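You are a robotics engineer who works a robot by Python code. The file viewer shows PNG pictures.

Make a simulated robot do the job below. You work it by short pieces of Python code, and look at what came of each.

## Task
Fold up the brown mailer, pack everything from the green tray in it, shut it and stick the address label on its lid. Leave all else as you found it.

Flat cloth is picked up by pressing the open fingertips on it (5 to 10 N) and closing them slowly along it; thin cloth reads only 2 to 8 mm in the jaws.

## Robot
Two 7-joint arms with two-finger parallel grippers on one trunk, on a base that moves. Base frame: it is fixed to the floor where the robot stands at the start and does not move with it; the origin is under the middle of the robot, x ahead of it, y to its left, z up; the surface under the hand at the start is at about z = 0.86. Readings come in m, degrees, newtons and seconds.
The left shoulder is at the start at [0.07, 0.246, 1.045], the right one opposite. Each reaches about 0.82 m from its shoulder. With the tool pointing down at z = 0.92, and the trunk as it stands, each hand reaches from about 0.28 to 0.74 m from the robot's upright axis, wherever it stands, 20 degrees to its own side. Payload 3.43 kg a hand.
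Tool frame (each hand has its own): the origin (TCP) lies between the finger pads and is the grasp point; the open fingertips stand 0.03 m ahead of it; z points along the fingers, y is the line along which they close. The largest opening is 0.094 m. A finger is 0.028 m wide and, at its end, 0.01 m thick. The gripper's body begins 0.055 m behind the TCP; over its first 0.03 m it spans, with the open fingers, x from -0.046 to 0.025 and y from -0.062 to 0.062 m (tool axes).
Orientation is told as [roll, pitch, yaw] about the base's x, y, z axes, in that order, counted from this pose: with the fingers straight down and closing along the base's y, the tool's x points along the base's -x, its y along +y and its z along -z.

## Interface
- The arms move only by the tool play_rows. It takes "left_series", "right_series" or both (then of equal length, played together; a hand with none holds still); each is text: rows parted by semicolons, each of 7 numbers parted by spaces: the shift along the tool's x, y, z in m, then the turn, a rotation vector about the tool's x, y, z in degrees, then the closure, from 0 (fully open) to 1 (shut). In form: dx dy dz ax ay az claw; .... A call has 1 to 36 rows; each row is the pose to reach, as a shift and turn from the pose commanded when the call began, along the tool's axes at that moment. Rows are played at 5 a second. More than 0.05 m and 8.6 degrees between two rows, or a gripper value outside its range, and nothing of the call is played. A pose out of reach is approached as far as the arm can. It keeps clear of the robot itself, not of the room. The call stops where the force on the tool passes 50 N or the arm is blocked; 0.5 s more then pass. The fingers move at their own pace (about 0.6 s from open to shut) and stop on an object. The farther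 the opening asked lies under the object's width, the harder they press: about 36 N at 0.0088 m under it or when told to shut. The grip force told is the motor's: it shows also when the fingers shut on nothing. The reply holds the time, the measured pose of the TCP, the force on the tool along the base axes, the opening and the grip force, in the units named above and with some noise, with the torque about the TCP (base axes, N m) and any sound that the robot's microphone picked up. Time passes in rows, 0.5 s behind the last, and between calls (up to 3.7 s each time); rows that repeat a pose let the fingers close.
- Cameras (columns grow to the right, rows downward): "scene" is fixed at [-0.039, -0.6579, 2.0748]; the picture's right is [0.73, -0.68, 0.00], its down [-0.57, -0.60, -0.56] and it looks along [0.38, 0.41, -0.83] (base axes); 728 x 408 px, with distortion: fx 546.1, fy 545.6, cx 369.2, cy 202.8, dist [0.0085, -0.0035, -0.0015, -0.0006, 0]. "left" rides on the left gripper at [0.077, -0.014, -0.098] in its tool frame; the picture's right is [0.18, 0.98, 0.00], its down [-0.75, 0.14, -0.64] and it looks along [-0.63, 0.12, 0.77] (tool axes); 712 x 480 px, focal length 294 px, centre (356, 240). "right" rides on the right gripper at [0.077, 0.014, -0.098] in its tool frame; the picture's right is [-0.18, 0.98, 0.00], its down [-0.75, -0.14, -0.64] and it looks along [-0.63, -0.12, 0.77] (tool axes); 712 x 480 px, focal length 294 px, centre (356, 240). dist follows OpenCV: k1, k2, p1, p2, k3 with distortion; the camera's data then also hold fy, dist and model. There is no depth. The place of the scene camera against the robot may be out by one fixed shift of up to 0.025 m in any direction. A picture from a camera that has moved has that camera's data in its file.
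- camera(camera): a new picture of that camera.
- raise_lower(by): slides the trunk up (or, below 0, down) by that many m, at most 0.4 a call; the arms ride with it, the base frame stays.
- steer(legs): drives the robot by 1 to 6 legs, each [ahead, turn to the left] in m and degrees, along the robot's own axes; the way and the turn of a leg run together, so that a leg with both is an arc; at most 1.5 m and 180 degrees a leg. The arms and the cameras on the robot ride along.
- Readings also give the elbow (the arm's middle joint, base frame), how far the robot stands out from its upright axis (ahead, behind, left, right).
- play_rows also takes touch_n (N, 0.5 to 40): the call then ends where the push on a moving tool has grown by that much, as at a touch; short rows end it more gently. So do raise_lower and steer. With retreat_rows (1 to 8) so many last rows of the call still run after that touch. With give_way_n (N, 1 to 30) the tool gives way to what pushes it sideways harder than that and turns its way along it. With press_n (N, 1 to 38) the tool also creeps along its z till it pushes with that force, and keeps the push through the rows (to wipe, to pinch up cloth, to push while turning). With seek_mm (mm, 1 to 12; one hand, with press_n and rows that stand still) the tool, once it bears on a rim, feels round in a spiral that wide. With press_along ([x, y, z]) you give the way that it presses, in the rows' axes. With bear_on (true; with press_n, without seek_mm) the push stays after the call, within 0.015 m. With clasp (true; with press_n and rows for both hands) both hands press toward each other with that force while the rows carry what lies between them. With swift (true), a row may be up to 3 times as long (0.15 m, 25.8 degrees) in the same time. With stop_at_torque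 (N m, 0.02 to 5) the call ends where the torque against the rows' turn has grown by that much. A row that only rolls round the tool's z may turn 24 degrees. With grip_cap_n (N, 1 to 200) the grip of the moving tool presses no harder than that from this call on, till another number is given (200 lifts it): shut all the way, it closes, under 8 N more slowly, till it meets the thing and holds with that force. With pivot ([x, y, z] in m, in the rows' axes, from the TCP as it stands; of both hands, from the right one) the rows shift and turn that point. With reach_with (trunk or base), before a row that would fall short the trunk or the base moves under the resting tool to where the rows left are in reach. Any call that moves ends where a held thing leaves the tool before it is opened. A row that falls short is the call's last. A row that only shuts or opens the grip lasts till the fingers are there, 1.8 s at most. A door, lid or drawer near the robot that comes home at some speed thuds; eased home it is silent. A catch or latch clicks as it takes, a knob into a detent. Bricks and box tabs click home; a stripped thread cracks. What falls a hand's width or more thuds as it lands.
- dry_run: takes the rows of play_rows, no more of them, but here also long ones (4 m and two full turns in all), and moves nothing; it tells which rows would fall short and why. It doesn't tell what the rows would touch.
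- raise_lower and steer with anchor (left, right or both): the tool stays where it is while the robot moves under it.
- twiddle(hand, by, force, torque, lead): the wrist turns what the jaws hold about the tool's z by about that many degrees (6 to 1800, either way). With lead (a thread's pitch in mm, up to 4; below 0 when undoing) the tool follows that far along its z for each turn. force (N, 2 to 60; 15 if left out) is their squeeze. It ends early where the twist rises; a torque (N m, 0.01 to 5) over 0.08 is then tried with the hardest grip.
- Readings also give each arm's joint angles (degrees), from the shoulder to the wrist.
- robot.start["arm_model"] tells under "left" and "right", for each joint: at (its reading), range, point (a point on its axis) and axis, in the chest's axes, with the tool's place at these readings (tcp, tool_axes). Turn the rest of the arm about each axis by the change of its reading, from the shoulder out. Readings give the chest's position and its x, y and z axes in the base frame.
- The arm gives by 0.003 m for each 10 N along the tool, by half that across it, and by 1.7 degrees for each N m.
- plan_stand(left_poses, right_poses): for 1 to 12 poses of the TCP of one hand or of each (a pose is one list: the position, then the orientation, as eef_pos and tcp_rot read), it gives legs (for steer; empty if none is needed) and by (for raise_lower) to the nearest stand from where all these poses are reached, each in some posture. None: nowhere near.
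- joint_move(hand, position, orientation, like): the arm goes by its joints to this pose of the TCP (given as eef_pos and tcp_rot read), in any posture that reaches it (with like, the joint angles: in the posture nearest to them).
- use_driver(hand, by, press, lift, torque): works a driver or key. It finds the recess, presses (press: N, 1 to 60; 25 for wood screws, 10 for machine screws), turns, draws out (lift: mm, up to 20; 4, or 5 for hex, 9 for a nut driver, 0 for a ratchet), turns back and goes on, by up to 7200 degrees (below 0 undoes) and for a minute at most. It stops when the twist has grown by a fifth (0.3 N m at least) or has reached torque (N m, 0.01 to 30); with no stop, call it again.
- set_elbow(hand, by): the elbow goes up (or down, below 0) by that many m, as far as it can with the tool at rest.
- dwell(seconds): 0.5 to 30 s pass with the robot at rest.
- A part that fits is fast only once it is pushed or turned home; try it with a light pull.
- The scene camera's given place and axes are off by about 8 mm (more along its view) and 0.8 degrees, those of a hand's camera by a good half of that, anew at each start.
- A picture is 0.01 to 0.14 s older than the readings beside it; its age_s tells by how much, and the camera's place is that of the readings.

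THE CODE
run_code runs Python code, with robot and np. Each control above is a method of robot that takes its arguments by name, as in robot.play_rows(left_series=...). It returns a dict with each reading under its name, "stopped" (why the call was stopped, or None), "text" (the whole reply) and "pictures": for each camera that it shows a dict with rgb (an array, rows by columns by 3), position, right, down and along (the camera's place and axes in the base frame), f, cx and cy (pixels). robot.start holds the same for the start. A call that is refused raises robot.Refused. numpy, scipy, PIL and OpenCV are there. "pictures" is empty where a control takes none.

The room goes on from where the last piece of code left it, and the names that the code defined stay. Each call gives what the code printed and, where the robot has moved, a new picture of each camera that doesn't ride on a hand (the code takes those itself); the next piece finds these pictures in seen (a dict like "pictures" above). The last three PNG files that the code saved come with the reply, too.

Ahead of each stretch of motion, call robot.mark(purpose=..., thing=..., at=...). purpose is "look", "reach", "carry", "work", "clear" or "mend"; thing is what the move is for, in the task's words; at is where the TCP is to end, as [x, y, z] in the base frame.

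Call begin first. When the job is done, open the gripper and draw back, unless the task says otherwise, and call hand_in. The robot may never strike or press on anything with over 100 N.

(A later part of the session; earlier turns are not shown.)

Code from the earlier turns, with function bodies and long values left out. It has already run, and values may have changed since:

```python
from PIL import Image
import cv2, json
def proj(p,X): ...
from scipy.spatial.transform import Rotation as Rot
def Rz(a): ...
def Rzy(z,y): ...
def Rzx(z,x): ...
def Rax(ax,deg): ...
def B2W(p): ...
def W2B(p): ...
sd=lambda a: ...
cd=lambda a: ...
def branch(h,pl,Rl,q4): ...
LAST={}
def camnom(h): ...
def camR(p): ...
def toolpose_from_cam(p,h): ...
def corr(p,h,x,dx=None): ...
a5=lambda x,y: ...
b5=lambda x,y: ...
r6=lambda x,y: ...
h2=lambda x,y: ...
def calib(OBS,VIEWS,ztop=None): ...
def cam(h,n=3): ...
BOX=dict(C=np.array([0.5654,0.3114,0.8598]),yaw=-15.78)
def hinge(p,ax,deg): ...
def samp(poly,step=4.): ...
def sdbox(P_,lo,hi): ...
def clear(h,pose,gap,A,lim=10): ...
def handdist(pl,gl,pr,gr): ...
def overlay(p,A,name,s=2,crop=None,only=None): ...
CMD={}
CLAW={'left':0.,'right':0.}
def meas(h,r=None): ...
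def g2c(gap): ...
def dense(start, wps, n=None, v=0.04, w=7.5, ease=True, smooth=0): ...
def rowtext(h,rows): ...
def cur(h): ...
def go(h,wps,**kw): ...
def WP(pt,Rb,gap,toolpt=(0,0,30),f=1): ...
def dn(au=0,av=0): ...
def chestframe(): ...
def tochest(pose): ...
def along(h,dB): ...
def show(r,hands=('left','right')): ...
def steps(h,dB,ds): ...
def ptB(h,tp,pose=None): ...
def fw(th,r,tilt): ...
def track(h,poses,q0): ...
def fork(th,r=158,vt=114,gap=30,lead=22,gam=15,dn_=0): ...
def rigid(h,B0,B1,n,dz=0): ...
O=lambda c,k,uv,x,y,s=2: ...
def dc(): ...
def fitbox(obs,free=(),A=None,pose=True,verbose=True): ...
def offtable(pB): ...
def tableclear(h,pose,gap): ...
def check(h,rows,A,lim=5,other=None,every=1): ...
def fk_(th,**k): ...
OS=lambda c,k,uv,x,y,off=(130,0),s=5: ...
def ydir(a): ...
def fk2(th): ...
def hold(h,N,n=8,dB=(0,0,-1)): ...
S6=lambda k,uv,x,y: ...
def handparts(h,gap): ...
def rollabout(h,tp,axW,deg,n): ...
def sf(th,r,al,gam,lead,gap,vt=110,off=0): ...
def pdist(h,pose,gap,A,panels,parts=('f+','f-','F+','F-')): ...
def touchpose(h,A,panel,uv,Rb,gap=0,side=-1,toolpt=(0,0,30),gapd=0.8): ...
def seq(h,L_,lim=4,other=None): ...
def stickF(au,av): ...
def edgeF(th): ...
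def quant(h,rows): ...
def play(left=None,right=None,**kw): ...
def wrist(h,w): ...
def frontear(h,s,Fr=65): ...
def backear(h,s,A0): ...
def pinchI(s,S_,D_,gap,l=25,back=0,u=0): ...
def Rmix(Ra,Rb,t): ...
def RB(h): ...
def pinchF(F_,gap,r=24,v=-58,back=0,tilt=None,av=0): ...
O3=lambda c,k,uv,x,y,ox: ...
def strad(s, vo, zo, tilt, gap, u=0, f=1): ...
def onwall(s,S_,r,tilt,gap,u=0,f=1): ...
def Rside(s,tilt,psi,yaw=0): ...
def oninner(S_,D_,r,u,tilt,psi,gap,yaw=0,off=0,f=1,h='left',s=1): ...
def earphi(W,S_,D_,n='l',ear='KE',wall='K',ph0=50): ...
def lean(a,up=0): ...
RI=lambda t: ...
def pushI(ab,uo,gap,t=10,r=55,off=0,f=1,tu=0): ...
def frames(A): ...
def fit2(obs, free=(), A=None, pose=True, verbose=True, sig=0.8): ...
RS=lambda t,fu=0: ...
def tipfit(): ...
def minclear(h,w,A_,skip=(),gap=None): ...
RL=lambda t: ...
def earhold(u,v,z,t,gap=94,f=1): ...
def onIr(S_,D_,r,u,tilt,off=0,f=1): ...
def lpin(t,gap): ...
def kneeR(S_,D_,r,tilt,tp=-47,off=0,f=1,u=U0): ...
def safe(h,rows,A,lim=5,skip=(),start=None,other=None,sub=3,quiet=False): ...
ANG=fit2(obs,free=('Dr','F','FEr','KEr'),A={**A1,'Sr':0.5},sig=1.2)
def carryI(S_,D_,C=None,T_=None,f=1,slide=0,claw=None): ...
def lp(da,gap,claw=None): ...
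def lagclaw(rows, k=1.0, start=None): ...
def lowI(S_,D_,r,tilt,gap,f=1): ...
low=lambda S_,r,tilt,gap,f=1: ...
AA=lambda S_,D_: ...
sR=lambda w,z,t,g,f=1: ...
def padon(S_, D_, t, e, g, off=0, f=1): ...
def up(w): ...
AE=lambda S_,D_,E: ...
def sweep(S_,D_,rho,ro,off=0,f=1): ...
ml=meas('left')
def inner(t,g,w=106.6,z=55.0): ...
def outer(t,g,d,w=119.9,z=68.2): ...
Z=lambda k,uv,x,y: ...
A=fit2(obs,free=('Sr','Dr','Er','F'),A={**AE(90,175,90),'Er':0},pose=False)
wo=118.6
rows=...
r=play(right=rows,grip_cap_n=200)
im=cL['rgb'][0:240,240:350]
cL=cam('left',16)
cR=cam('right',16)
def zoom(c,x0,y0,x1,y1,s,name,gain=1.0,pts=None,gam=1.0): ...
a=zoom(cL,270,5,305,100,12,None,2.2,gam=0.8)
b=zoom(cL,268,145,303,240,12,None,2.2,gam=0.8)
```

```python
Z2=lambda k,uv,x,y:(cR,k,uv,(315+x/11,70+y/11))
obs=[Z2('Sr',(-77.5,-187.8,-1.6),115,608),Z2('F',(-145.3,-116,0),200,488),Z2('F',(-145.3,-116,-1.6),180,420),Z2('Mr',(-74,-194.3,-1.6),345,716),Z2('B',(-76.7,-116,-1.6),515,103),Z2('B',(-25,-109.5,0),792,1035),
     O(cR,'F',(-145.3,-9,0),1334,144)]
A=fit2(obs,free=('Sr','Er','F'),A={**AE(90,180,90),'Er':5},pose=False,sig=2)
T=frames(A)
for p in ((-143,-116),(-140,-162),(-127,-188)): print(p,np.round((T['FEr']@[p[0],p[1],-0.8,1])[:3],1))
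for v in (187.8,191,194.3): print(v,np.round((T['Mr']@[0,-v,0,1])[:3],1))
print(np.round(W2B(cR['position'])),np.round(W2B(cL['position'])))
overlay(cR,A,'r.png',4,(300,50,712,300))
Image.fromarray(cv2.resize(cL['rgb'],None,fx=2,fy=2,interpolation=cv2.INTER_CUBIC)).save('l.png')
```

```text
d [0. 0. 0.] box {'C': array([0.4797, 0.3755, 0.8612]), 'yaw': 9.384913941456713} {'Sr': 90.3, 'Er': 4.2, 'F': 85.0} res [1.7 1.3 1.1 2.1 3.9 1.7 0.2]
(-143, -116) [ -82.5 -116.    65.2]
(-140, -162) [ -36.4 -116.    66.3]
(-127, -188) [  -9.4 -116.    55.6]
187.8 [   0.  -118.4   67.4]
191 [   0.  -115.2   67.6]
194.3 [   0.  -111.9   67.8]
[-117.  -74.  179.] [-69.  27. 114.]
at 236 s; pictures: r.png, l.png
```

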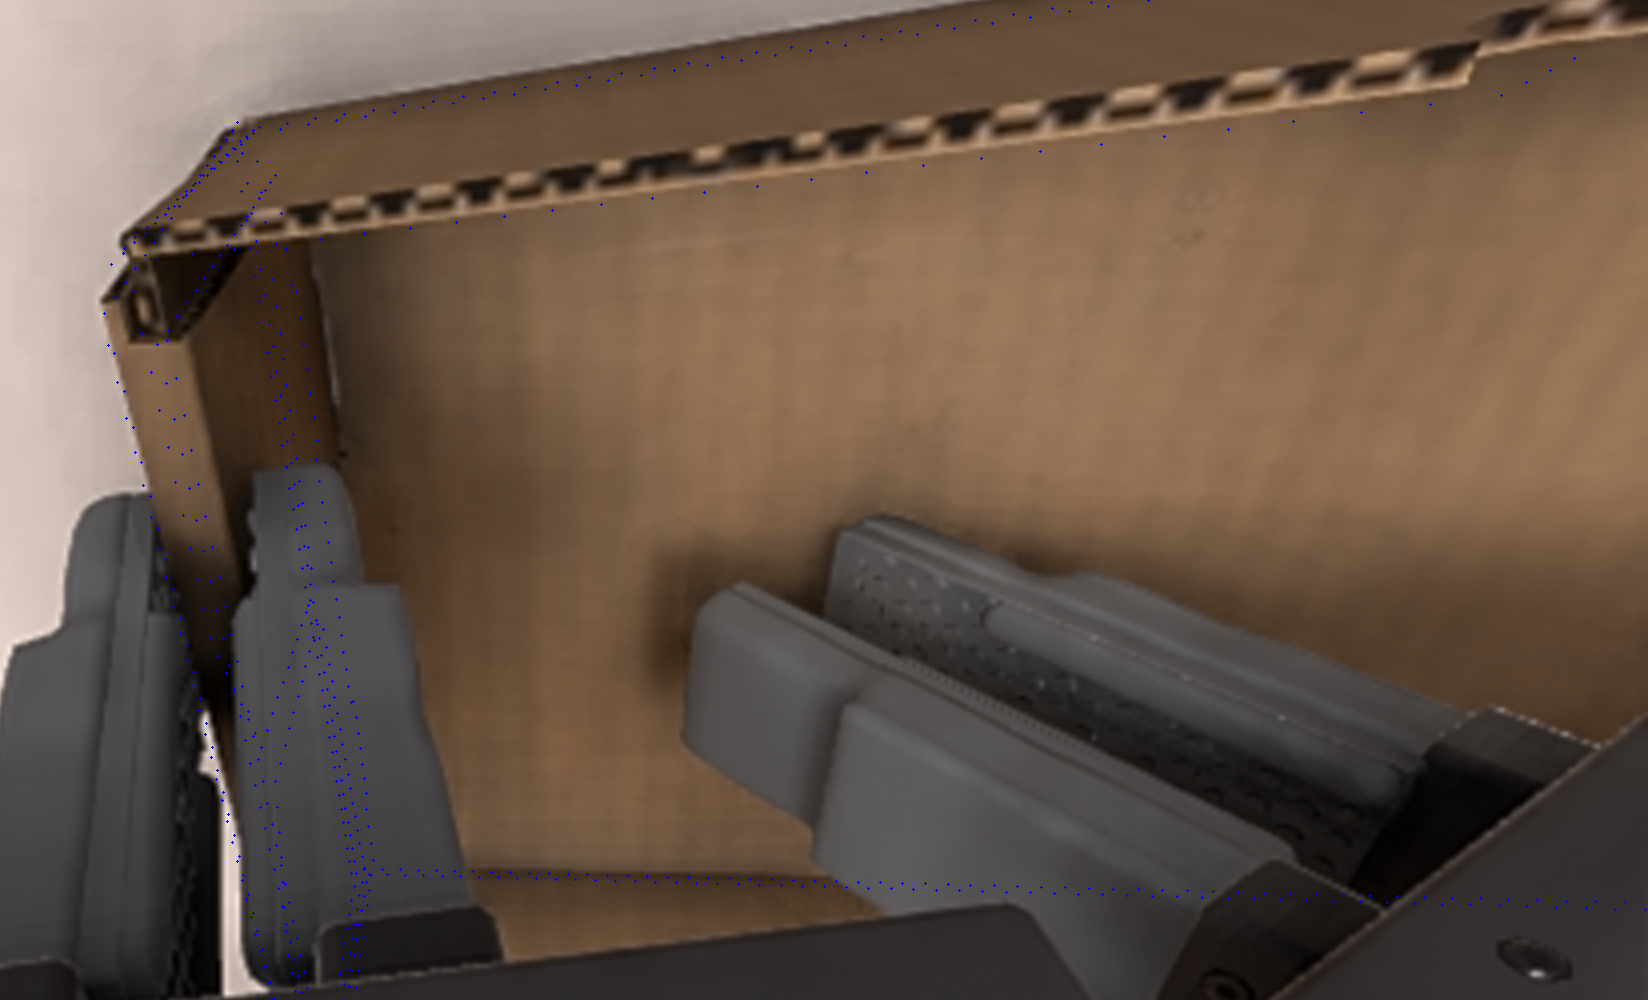

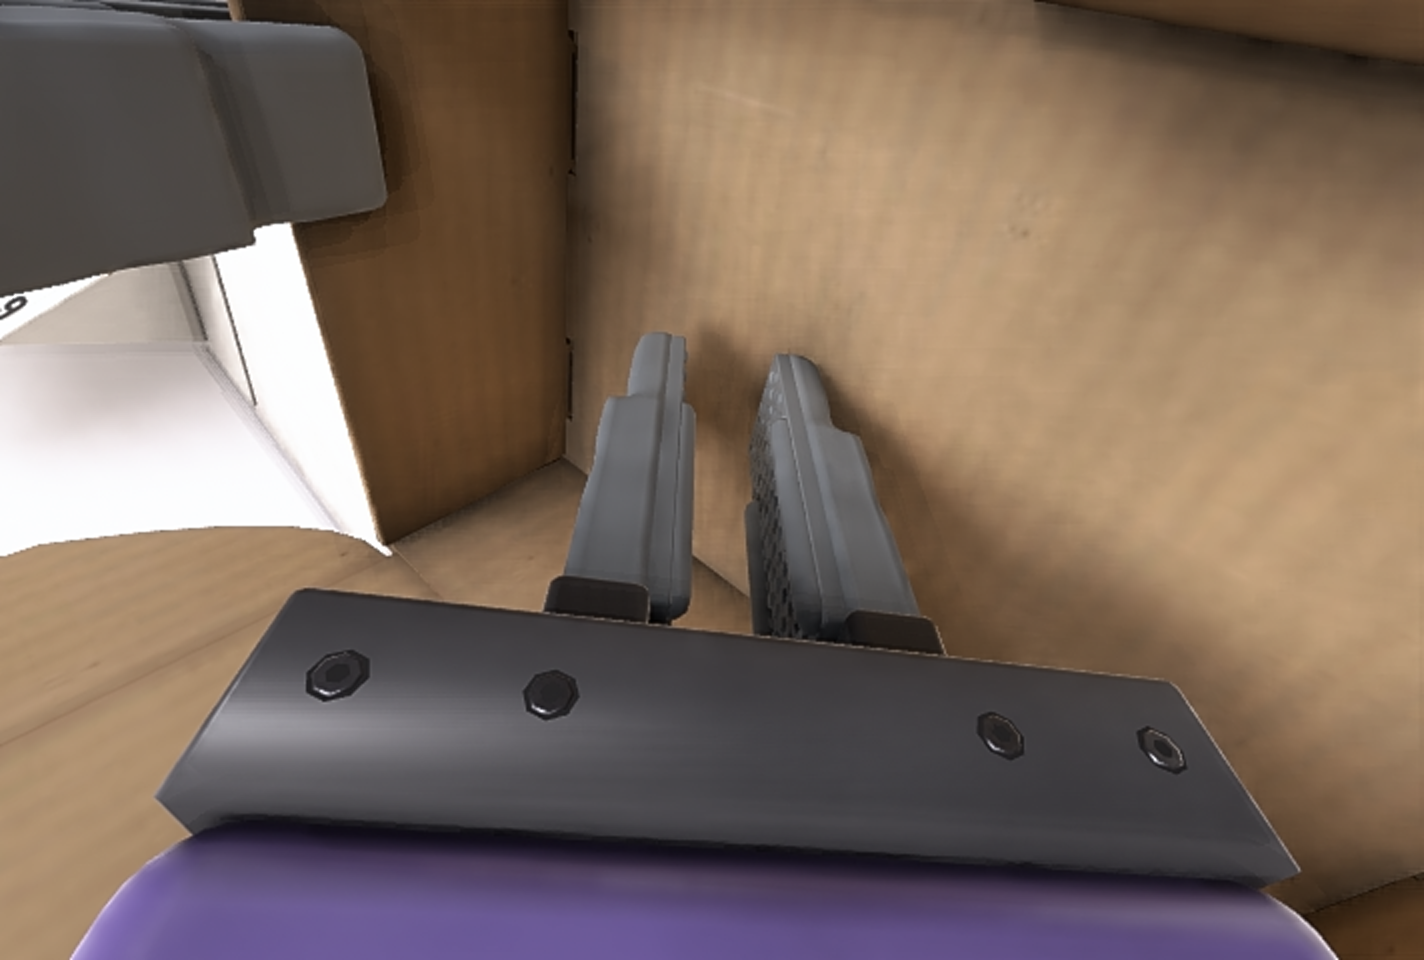

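```python
ANG.update({'Sr':90,'Dr':180,'Er':4,'F':85,'FEr':90,'KEr':90})
mr=meas('right');oR=(mr[0],mr[1],g2c(10))
CMD['left']=(CMD['left'][0],CMD['left'][1])
print(ptB('left',(0,0,30)),ptB('left',(0,0,30),meas('left')))
g=94*(1-CLAW['left'])
p0=ptB('left',(0,0,30))
wp=[WP((p0[0],p0[1]+3,22),RL(40),g,f=0.6),WP((0,-14,60),RL(40),g),WP((-35,5,92),RL(38),g),WP((-92,8,92),RL(35),g),WP((-104,4,72),RL(33),g),WP((-103,0,54),RL(32),g)]
rows=dense(cur('left'),wp,v=0.028,w=6)
safe('left',rows[2:],ANG,10,start=rows[1],other=oR)
wend=WP((-91.5,0,54),RL(32),g)
print([c for c in clear('left',wend[:2],g,{**ANG,'F':90},15)],handdist(wend[:2],g,mr,10),tableclear('left',wend,g))
play(left=rows,dry=True)
```

```text
[  3.7325 -40.0847   6.505 ] [  4.3777 -40.8459  13.9655]
8 rows [((3.0, np.float64(6.0), 20), ('f+', 'F')), ((5.3, np.float64(8.0), 20), ('F+', 'F')), ((6.3, np.float64(8.0), 20), ('f-', 'F')), ((14.9, np.float64(1.0), 20), ('body', 'otherhand'))]
[(-0.2, 'F+', 'F'), (0.8, 'f+', 'F'), (0.8, 'f-', 'F')] (21.0, 'body', 'body') (44.9, 'f+')
dry 10 rows: every row is in reach
at 236 s; pictures: scene
```

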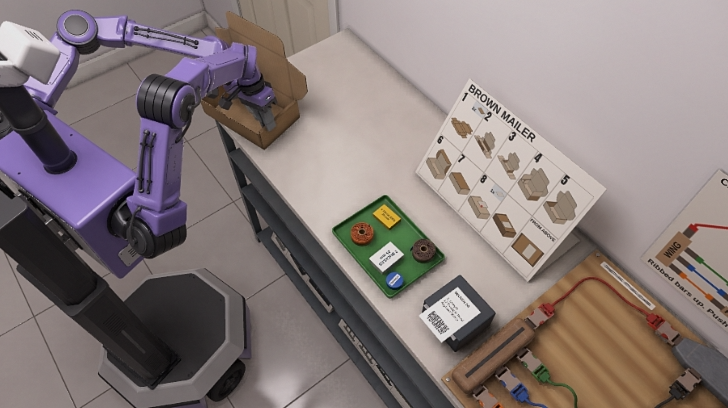

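```python
wp=[WP((p0[0],p0[1]+3,22),RL(40),g,f=0.6),WP((0,-14,62),RL(40),g),WP((-35,5,97),RL(38),g),WP((-98,8,99),RL(35),g),WP((-110,4,76),RL(33),g),WP((-105,0,55),RL(32),g,f=0.7),WP((-99,0,55),RL(32),g,f=0.25),WP((-90.5,0,55),RL(32),g,f=0.12)]
rows=dense(cur('left'),wp,v=0.028,w=6)
safe('left',rows[2:11],ANG,10,start=rows[1],other=oR)
robot.mark(purpose='work',thing='mailer front wall',at=np.round(rows[-1][0],3).tolist())
r=play(left=rows)
cL=cam('left',8);cR=cam('right',12)
zoom(cR,315,70,405,180,11,'z2.png',1.8,gam=0.8)
overlay(cL,{**ANG,'F':90},'l.png',2,only=['B','F']);overlay(cR,{**ANG,'F':90},'r.png',2,only=['B','F'])
```

```text
9 rows [((3.3, np.float64(9.0), 20), ('F+', 'F')), ((4.3, np.float64(9.0), 20), ('f+', 'F')), ((4.3, np.float64(9.0), 20), ('f-', 'F')), ((13.4, np.float64(1.0), 20), ('body', 'otherhand'))]
t 239.3 stopped: None
  >> stops so far: 1, the hardest at 82 N
  left tipB [-94.2   0.4  56. ] [-32.    0.2   9.5] F_B [-3.7  0.8 -2. ] T [-0.07, 0.07, 0.07] gap 0.0205 1.1 q [132, 24, 53, 105, -19, -48, 59]
  right tipB [ -38.2 -116.1   60. ] [-13.   -0.2   8.7] F_B [ 1.3  0.8 12.6] T [0.33, -0.22, -0.39] gap 0.0101 36.0 q [152, -6, 18, 93, 4, -75, 50]
  err left [-3.1  0.3  1.6] [-0.09  0.17  0.16]
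at 239 s; pictures: scene, z2.png, l.png, r.png
```

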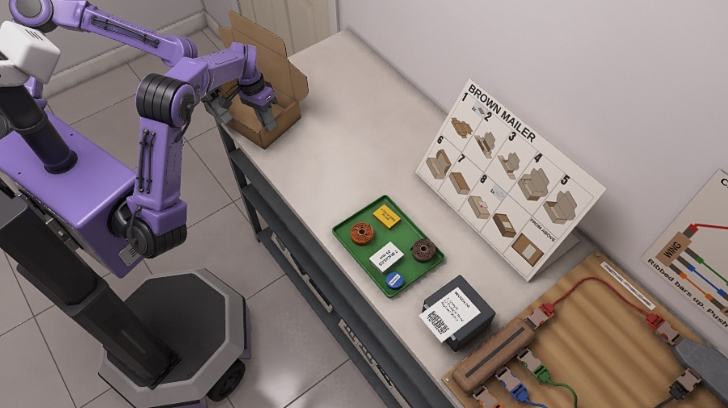

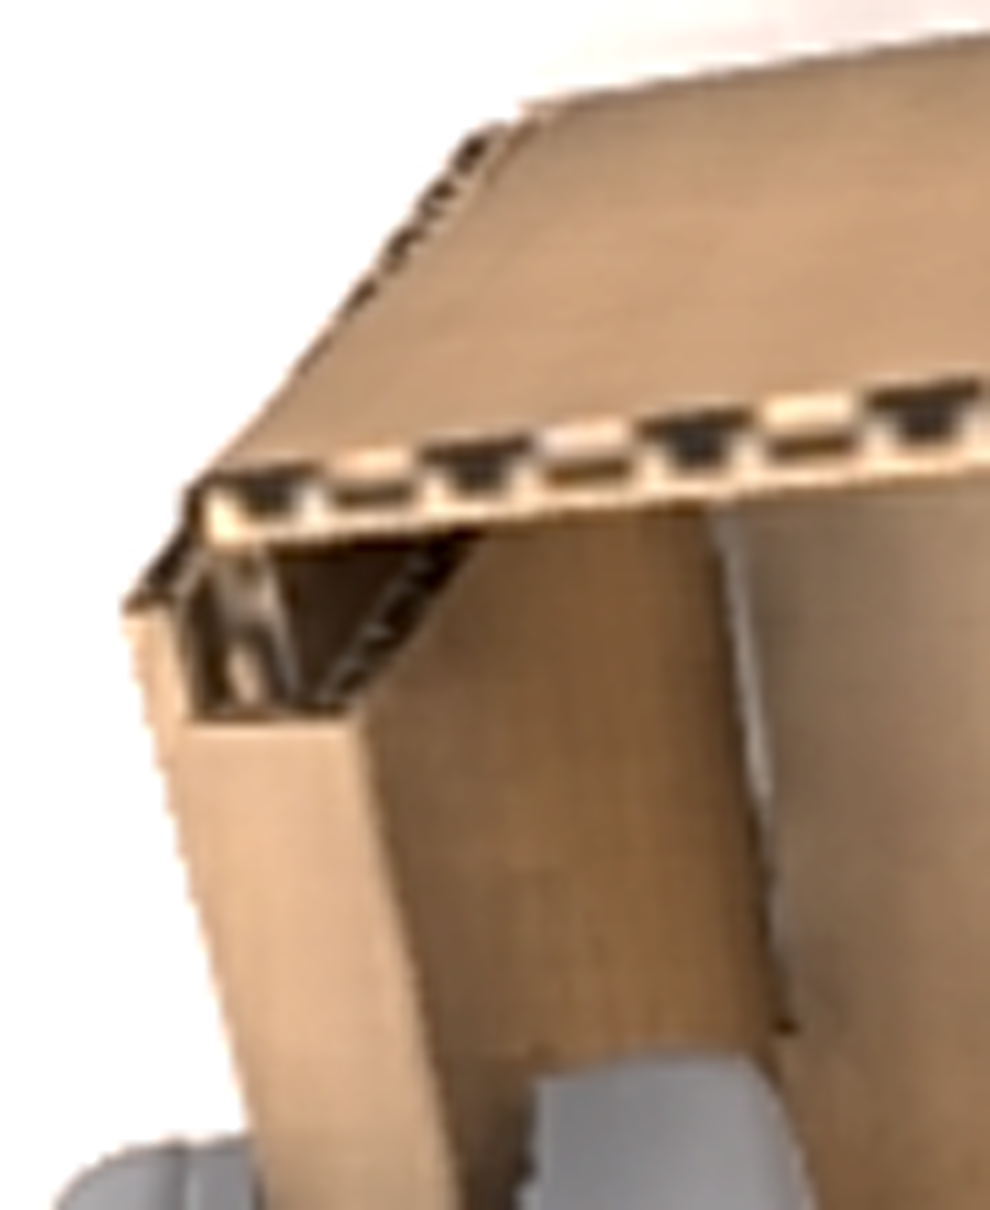

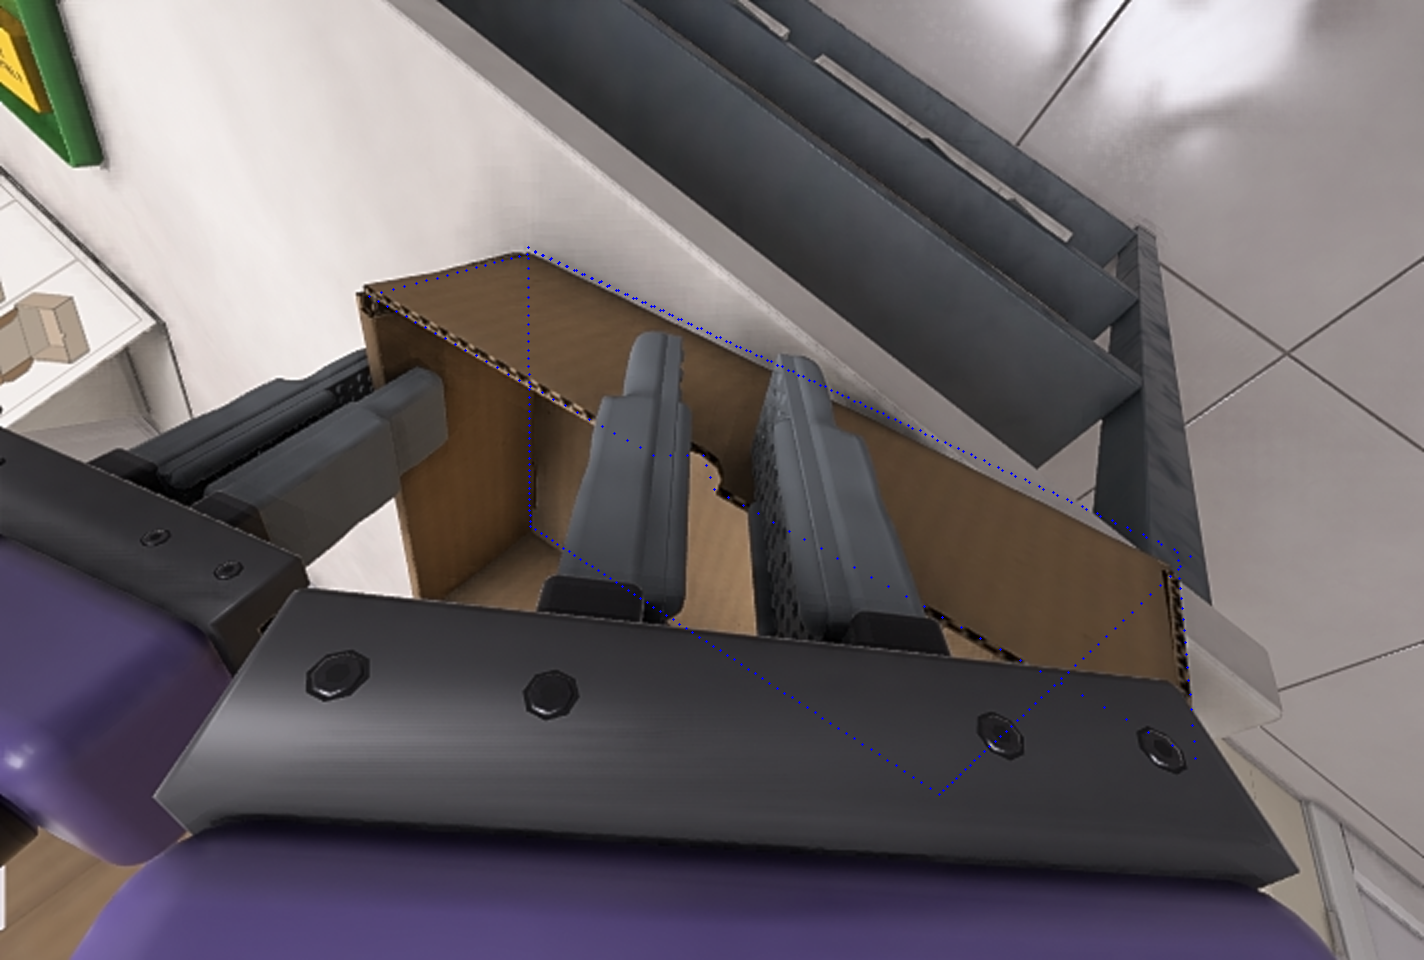

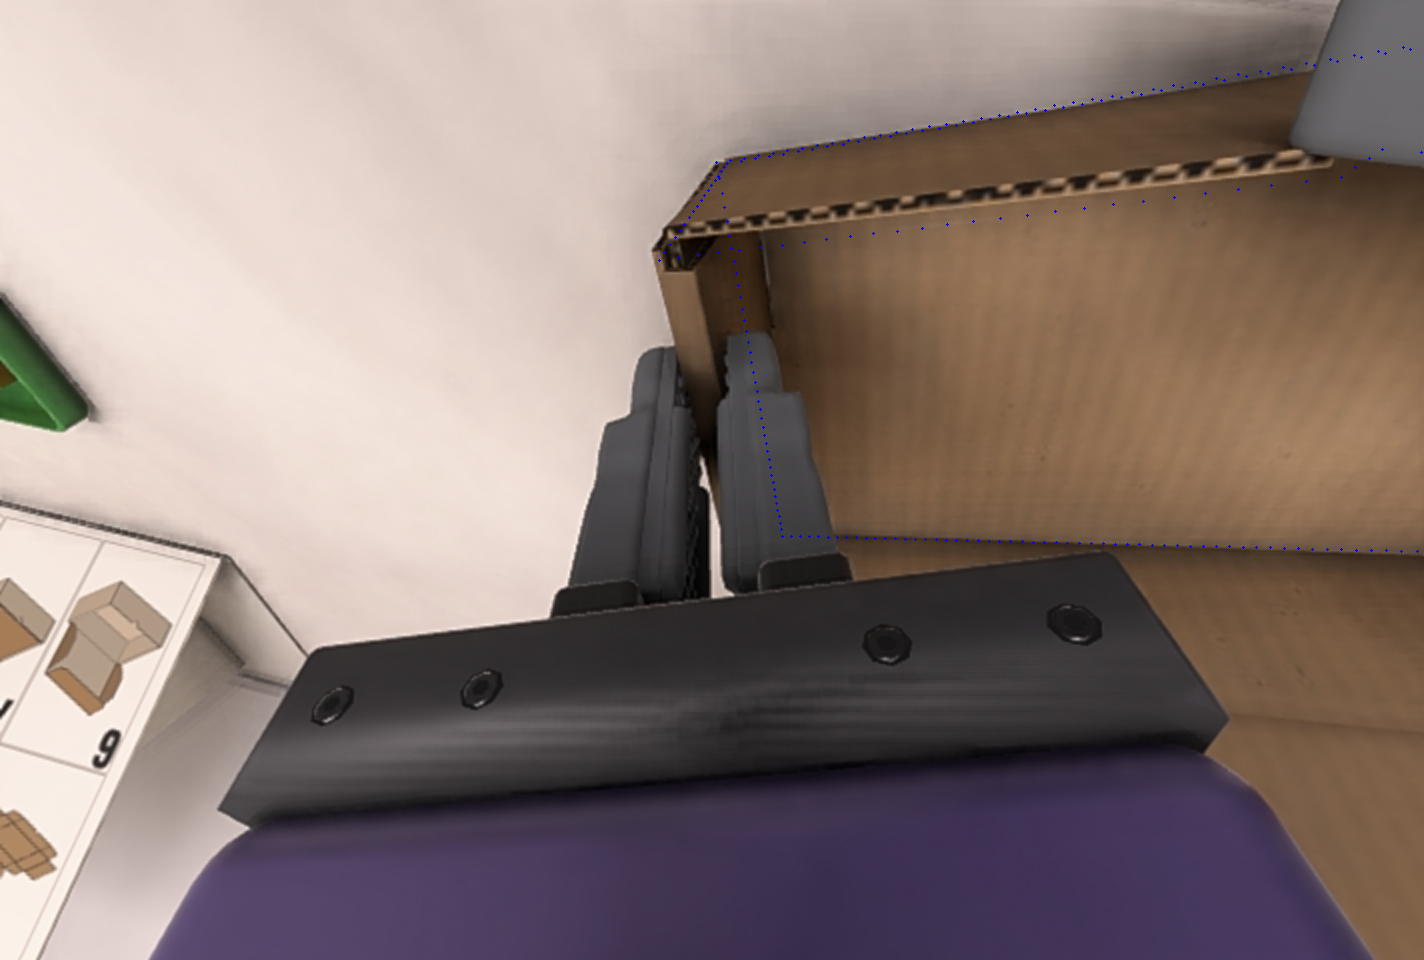

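```python
cL0=cam('left',16);cR0=cR
zoom(cL0,245,190,295,280,12,'z.png',2.0,gam=0.8)
ml=meas('left');mr=meas('right')
print(ptB('right',(0,-5,30),mr),ptB('right',(0,-5,30)),Rot.from_matrix(CMD['right'][1]@mr[1].T).as_rotvec(degrees=True))
for t in (-14,-20,-26,-30):
    w=outer(t,12,12);print(t,handdist(ml,20,w[:2],12),track('right',[w],LAST['right_joint angles']),wrist('right',w))
print(LAST['left_elbow'],LAST['right_elbow'],wrist('left',cur('left')))
Image.fromarray(cv2.resize(cam('scene')['rgb'][0:200,100:400],None,fx=4,fy=4,interpolation=cv2.INTER_CUBIC)).save('s.png')
```

```text
[ -38.6035 -120.1163   60.2584] [ -39.     -122.2528   53.1362] [-0.9734  0.0554  0.6986]
-14 (22.5, 'body', 'body') [([151, -7, 18, 93, 3, -75, 49], np.float64(0.0))] (array([ 0.51, -0.1 ,  0.08]), 0.47)
-20 (12.1, 'body', 'body2') [([151, -11, 18, 92, 2, -78, 53], np.float64(0.0))] (array([ 0.51, -0.08,  0.08]), 0.48)
-26 (-1.5, 'body', 'body2') [([150, -15, 17, 90, 2, -81, 56], np.float64(0.0))] (array([ 0.51, -0.06,  0.07]), 0.48)
-30 (-0.8, 'body', 'body2') [([149, -18, 17, 89, 1, -84, 58], np.float64(0.1))] (array([ 0.51, -0.05,  0.06]), 0.49)
[0.1536, 0.7004, 1.217] [0.1964, 0.1525, 1.2889] (array([0.46, 0.08, 0.06]), 0.43)
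at 239 s; pictures: z.png, s.png
```

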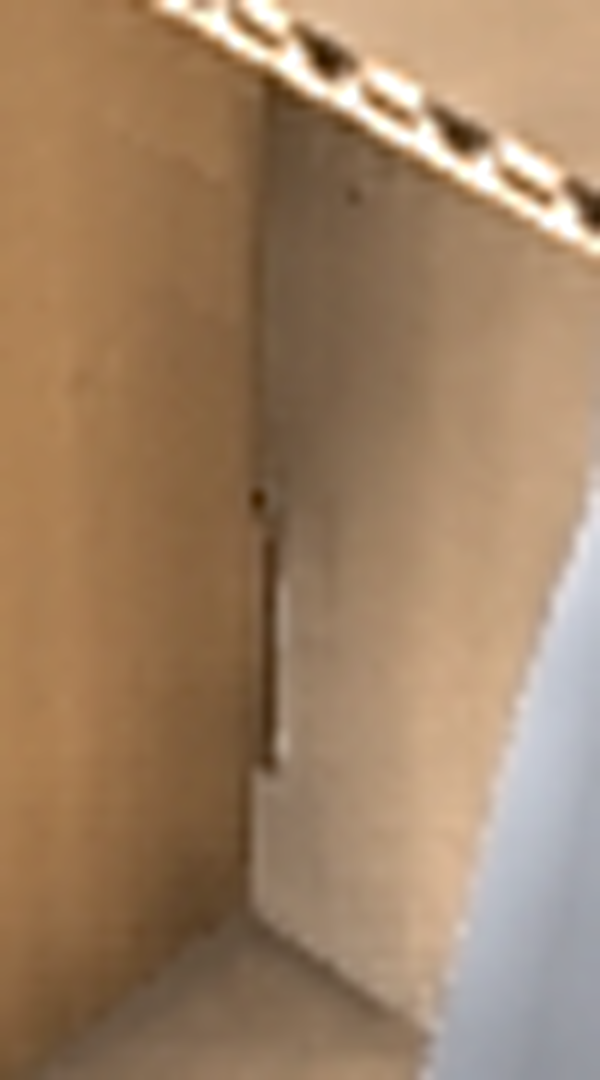

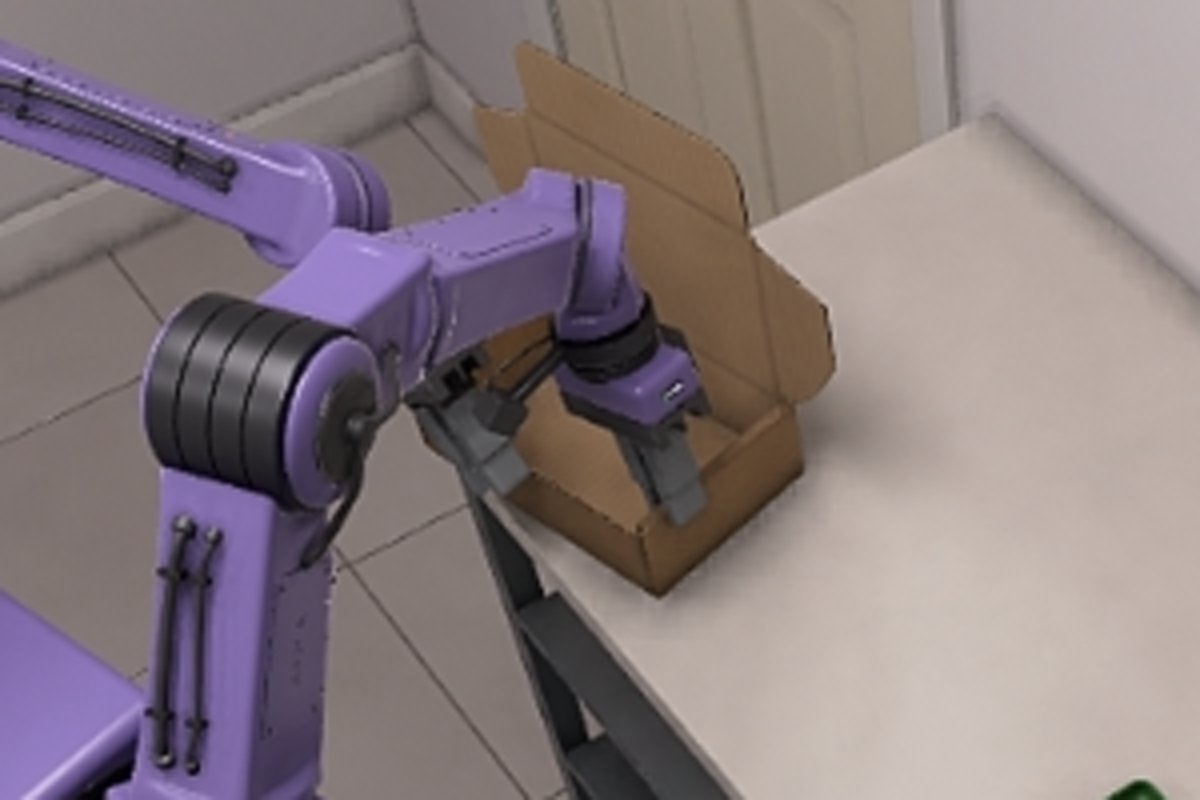

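```python
wo=118.9
rows=[outer(-14,10.2,16,wo),outer(-14.5,10.3,17,wo),outer(-16,10.7,17.6,wo),outer(-18,11.2,18,wo),outer(-20,11.7,18,wo),outer(-21.5,12.1,18,wo),outer(-21.5,12.1,18,wo),outer(-21.5,12.1,18,wo)]
lrows=[(p+Rz(BOX['yaw'])@np.array([0,0.001*min(i+1,3),0])*0,R,c) for i,(p,R,c) in enumerate(steps('left',(1,0,0),[1.2,1.2,1.0]))]
robot.mark(purpose='work',thing='mailer right tabs',at=np.round(rows[-1][0],3).tolist())
r=play(left=lrows,right=rows)
cL=cam('left',16);cR=cam('right',12)
zoom(cR,325,70,415,180,11,'z2.png',1.8,gam=0.8)
zoom(cL,245,190,295,280,12,'z.png',2.0,gam=0.8)
overlay(cR,{**ANG,'F':90},'r.png',2,only=['B','F'])
```

```text
t 240.9 stopped: None
  >> left_mean force: [-4.81, -0.15, -0.29]
  >> right_mean force: [1.34, 4.7, 20.09]
  >> heard: click, click
  >> stops so far: 1, the hardest at 82 N
  left tipB [-90.8  -0.2  56. ] [-32.1   0.2   9.3] F_B [-4.7  0.9  0.3] T [-0.01, 0.06, -0.04] gap 0.0204 0.4 q [131, 24, 53, 104, -19, -49, 58]
  right tipB [ -38.7 -115.6   59.1] [-20.1  -0.3   8.6] F_B [ 1.8  5.2 19.3] T [0.45, 0.24, -0.57] gap 0.0118 35.4 q [150, -10, 18, 91, 1, -79, 55]
  err left [-2.7  0.6  1.2] [-0.12  0.14 -0.  ]
  err right [0.4 3.1 9. ] [ 1.38 -0.04 -0.84]
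at 241 s; pictures: scene, z2.png, z.png, r.png
```

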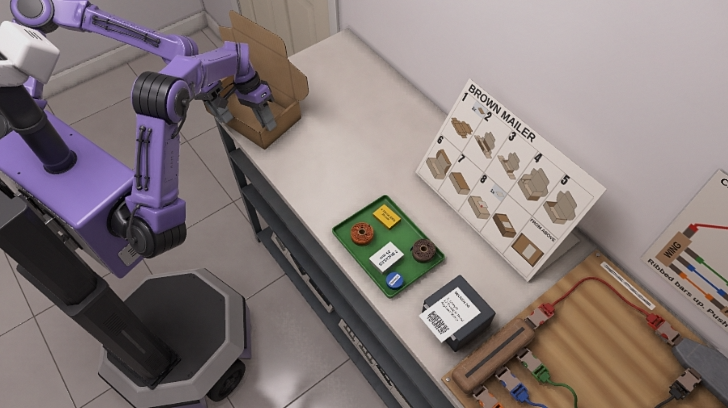

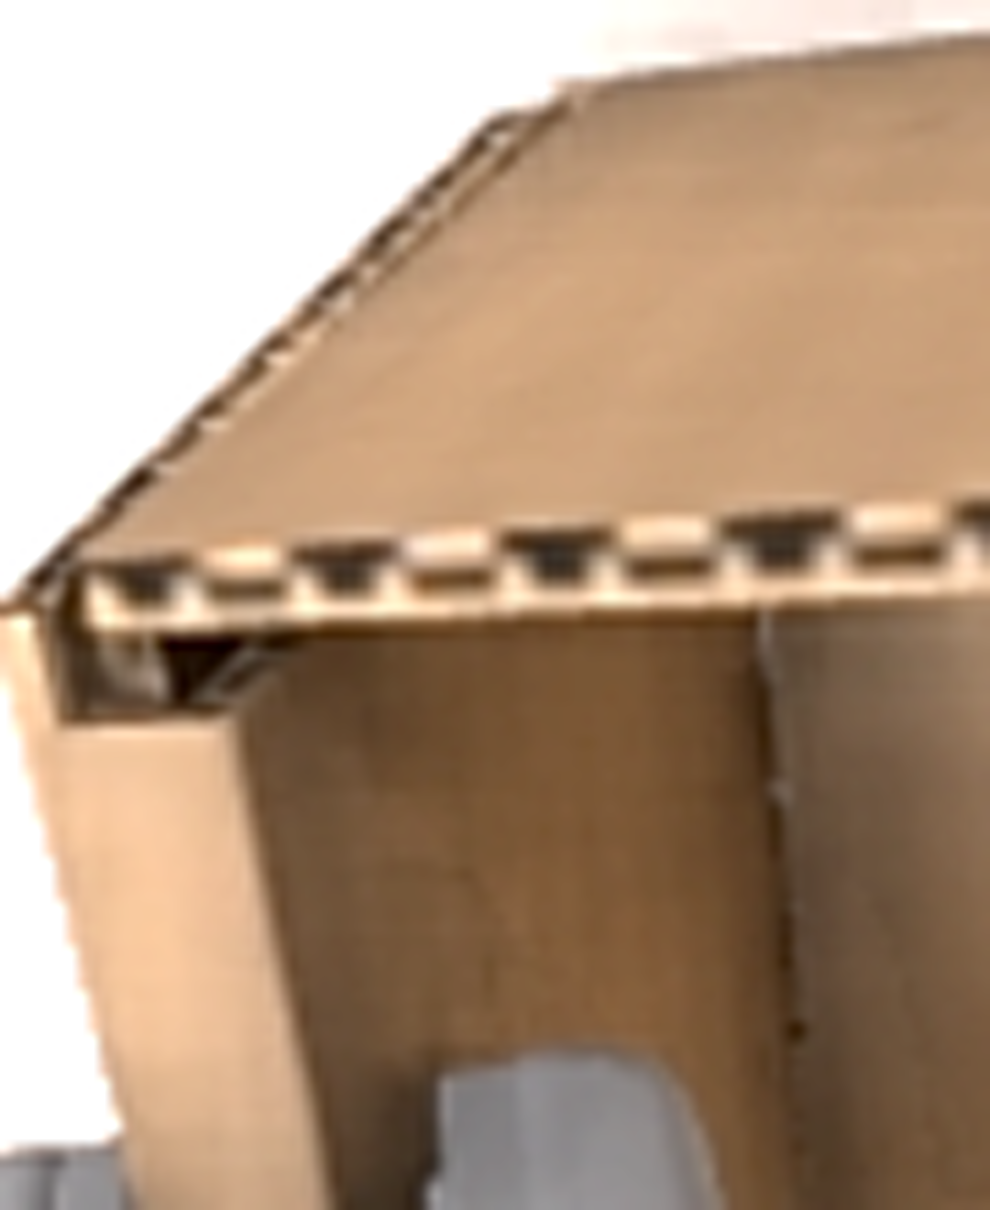

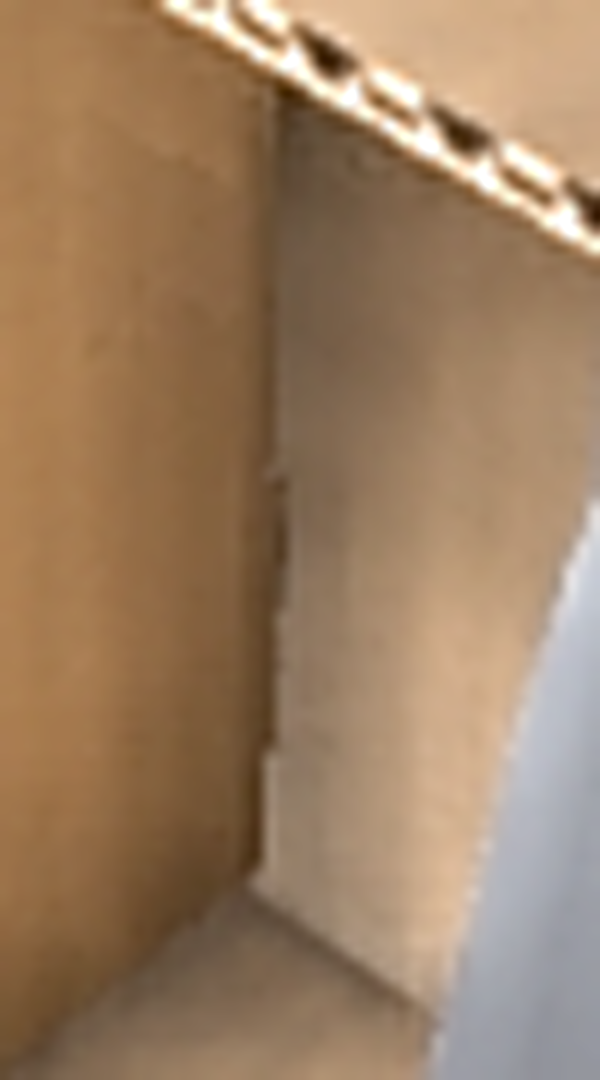

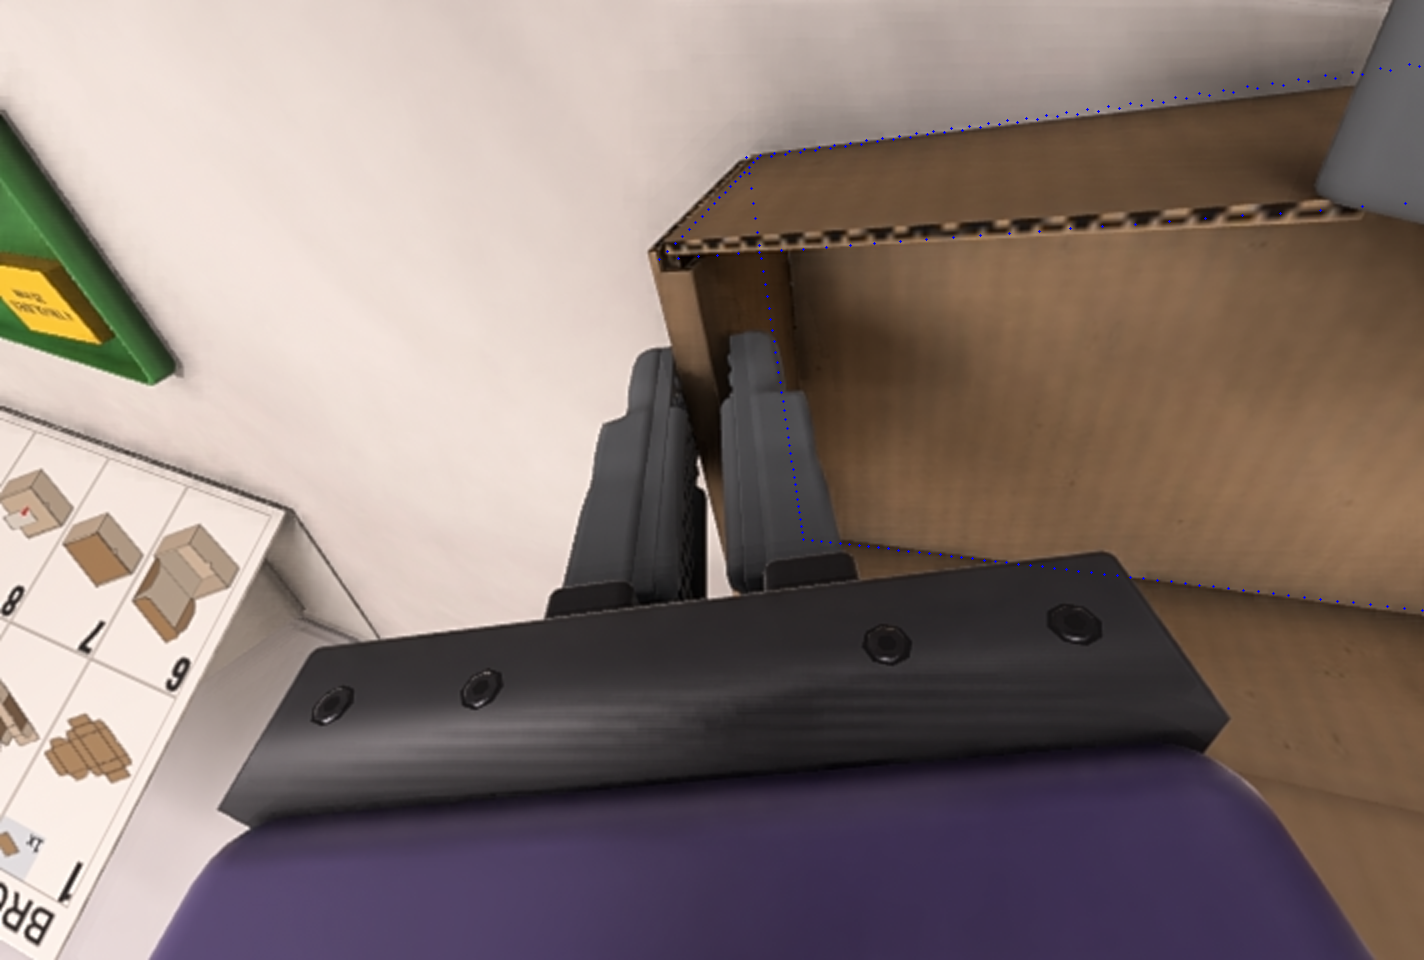

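```python
ANG.update({'Er':-4,'F':90})
cS=cam('scene')
overlay(cS,ANG,'s.png',5,(130,0,370,180))
overlay(cL,ANG,'l.png',2,only=['B','F'])
B0=dict(BOX);B0['C']=BOX['C'].copy()
print(B0,ptB('right',(0,0,30)),ptB('left',(0,0,30)))
print(RL(20),Rzx((0,-sd(20),-cd(20)),(-1,0,0)))
```

```text
{'C': array([0.4797, 0.3755, 0.8612]), 'yaw': 9.384913941456713} [ -39.     -119.868    49.2352] [-87.1  -0.   55. ]
[[-1.     -0.      0.    ]
 [-0.      0.9397 -0.342 ]
 [ 0.     -0.342  -0.9397]] [[-1.      0.      0.    ]
 [ 0.      0.9397 -0.342 ]
 [ 0.     -0.342  -0.9397]]
at 241 s; pictures: s.png, l.png
```

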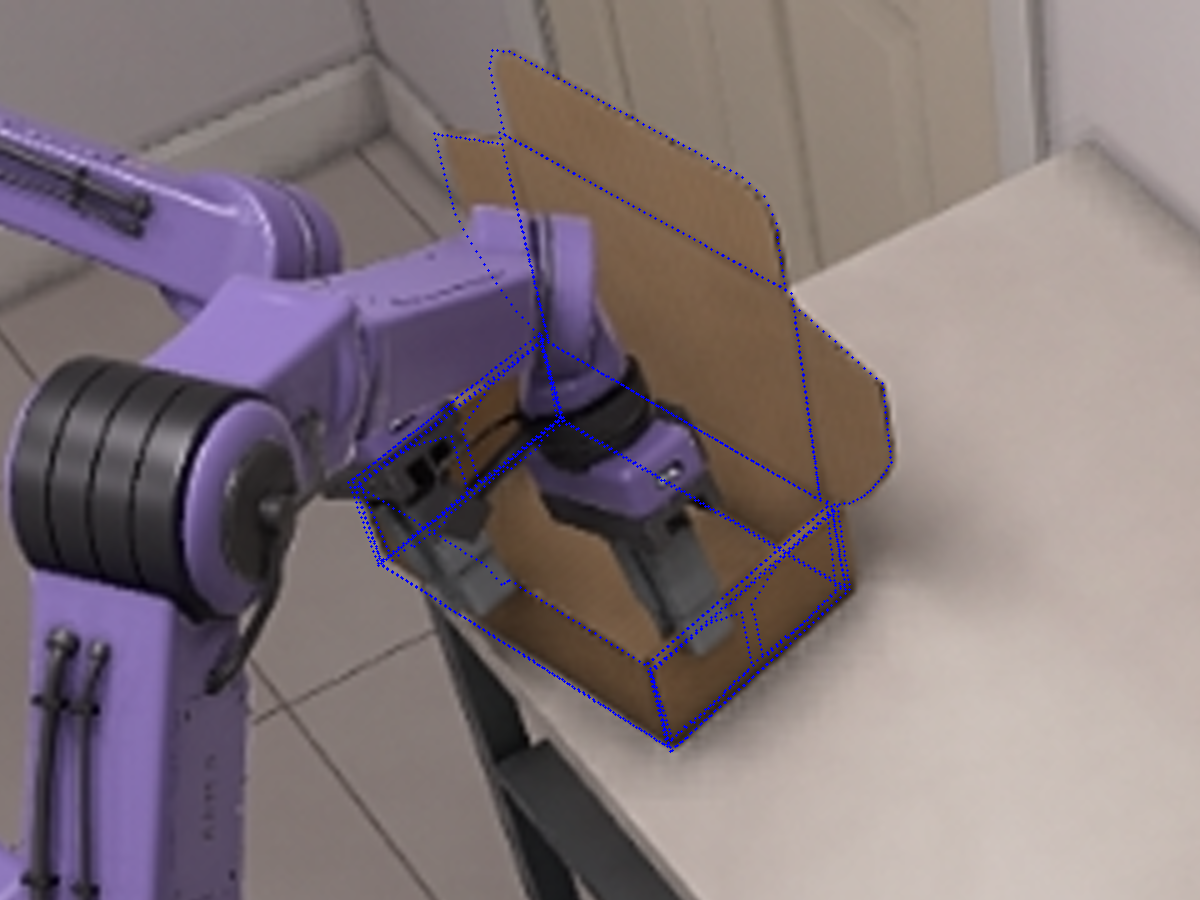

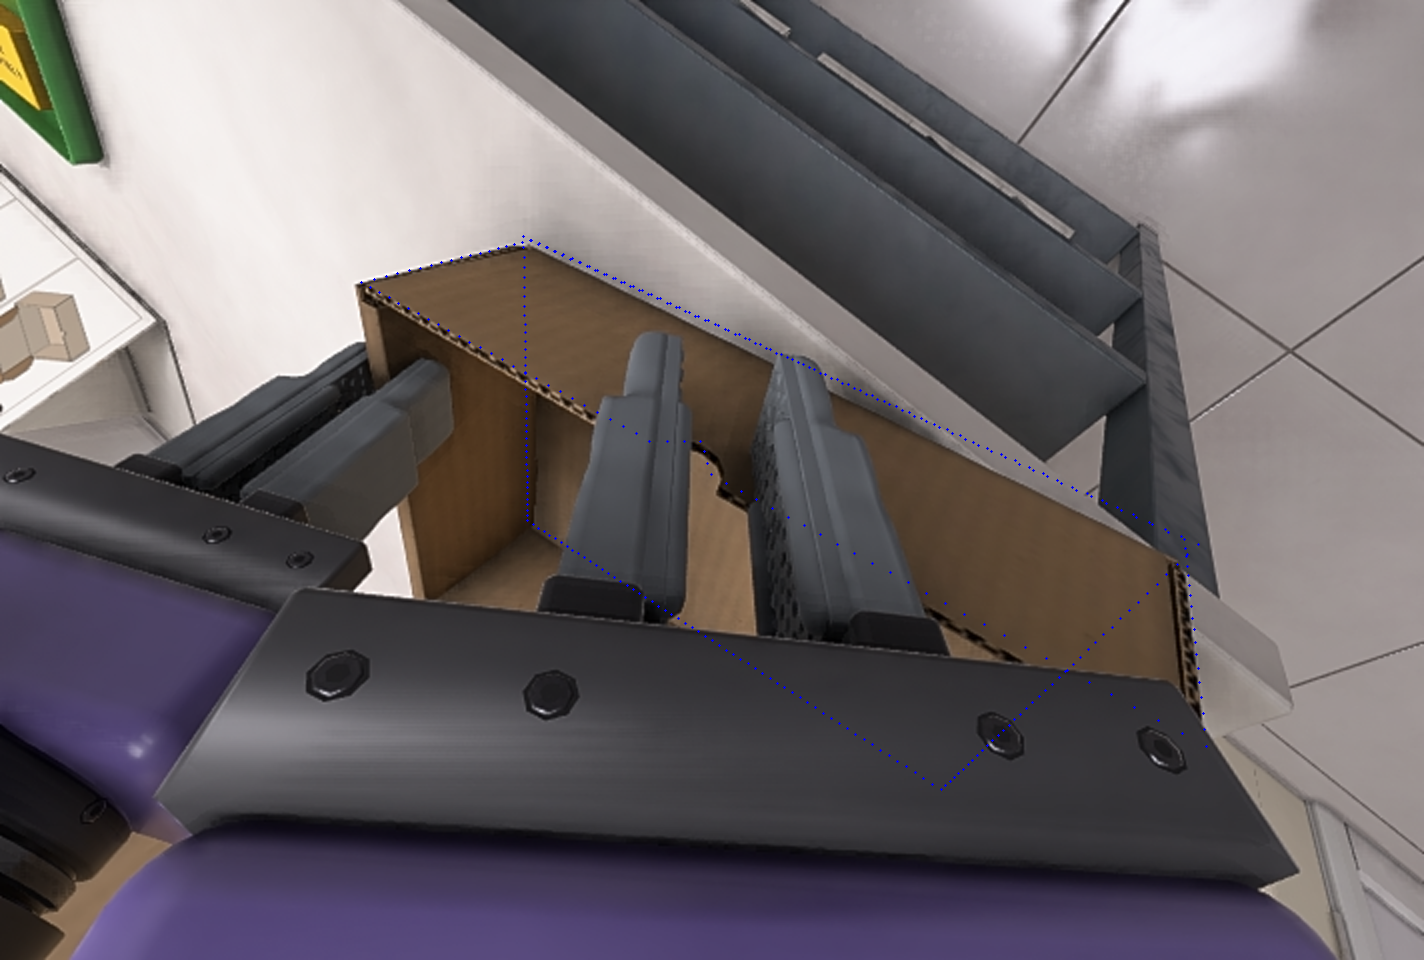

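```python
B1={'C':np.array([0.507,0.305,0.8612]),'yaw':2.0}
p,R,c=cur('right');dz=np.array([0,0,0.007]);dv=Rz(BOX['yaw'])@np.array([0,0.0015,0])
Rr=Rax(Rz(BOX['yaw'])@np.array([1.,0,0]),0.7)@R
rr=[(p+dz*0.45,R,c),(p+dz+dv,Rr,c)]
n=9
for i in range(1,n+1):
    s=0.5-0.5*np.cos(np.pi*i/n);dR=Rz((B1['yaw']-B0['yaw'])*s);C=B0['C']+(B1['C']-B0['C'])*s
    rr.append((C+dR@(p+dz+dv-B0['C']),dR@Rr,c))
g=94*(1-CLAW['left'])
w1=WP((-101,2,58),RL(32),g,f=0.25);w2=WP((-103,15,92),RL(28),g,f=0.8)
BOX.update(B1);w3=WP((-45,100,106),RL(10),24);w4=WP((-12,115,90),RL(0),24,f=0.7);BOX.update(B0)
ll=dense(cur('left'),[w1,w2,w3,w4],n=12)
rr+=[rr[-1]]
for i,(a,b) in enumerate(zip(ll,rr)):
    s=0.5-0.5*np.cos(np.pi*np.clip(i-1,0,n)/n);BOX['C']=B0['C']+(B1['C']-B0['C'])*s;BOX['yaw']=B0['yaw']+(B1['yaw']-B0['yaw'])*s
    print(i,np.round(ptB('left',(0,0,30),a)),minclear('left',a,{**ANG,'F':86}),handdist(a[:2],24,b[:2],12))
BOX.update(B1);print([offtable((u,v,0)) for u in (-77,77) for v in (-119,119)]);BOX.update(B0)
play(left=ll,right=rr,dry=True)
```

```text
0 [-89.   0.  55.] (-4.7, 'f+', 'F') (9.2, 'body', 'body2')
1 [-94.   1.  56.] (-1.5, 'f+', 'F') (10.8, 'body', 'body2')
2 [-101.    4.   58.] (5.6, 'F+', 'F') (13.7, 'body', 'body2')
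3 [-104.   17.   78.] (9.1, 'f+', 'F') (20.2, 'body', 'body2')
4 [-100.   32.   93.] (17.3, 'f+', 'F') (31.7, 'body', 'wrist')
5 [-80.  47.  97.] (21.7, 'f+', 'F') (36.8, 'body', 'wrist')
6 [-62.  64. 101.] (25, '', '') (41.4, 'body', 'wrist')
7 [-43.  81. 105.] (25, '', '') (46.3, 'body', 'wrist')
8 [-32.  96. 102.] (25, '', '') (52.3, 'body2', 'wrist')
9 [-23. 107.  96.] (25, '', '') (56.9, 'body2', 'wrist')
10 [-15. 114.  91.] (24.0, 'f+', 'Ml') (57.8, 'wrist', 'wrist')
11 [-12. 115.  90.] (23.3, 'f+', 'Ml') (56.2, 'wrist', 'wrist')
[np.float64(-59.4), np.float64(-28.3), np.float64(-212.1), np.float64(-85.0)]
dry 12 rows: every row is in reach
at 241 s; pictures: scene
```

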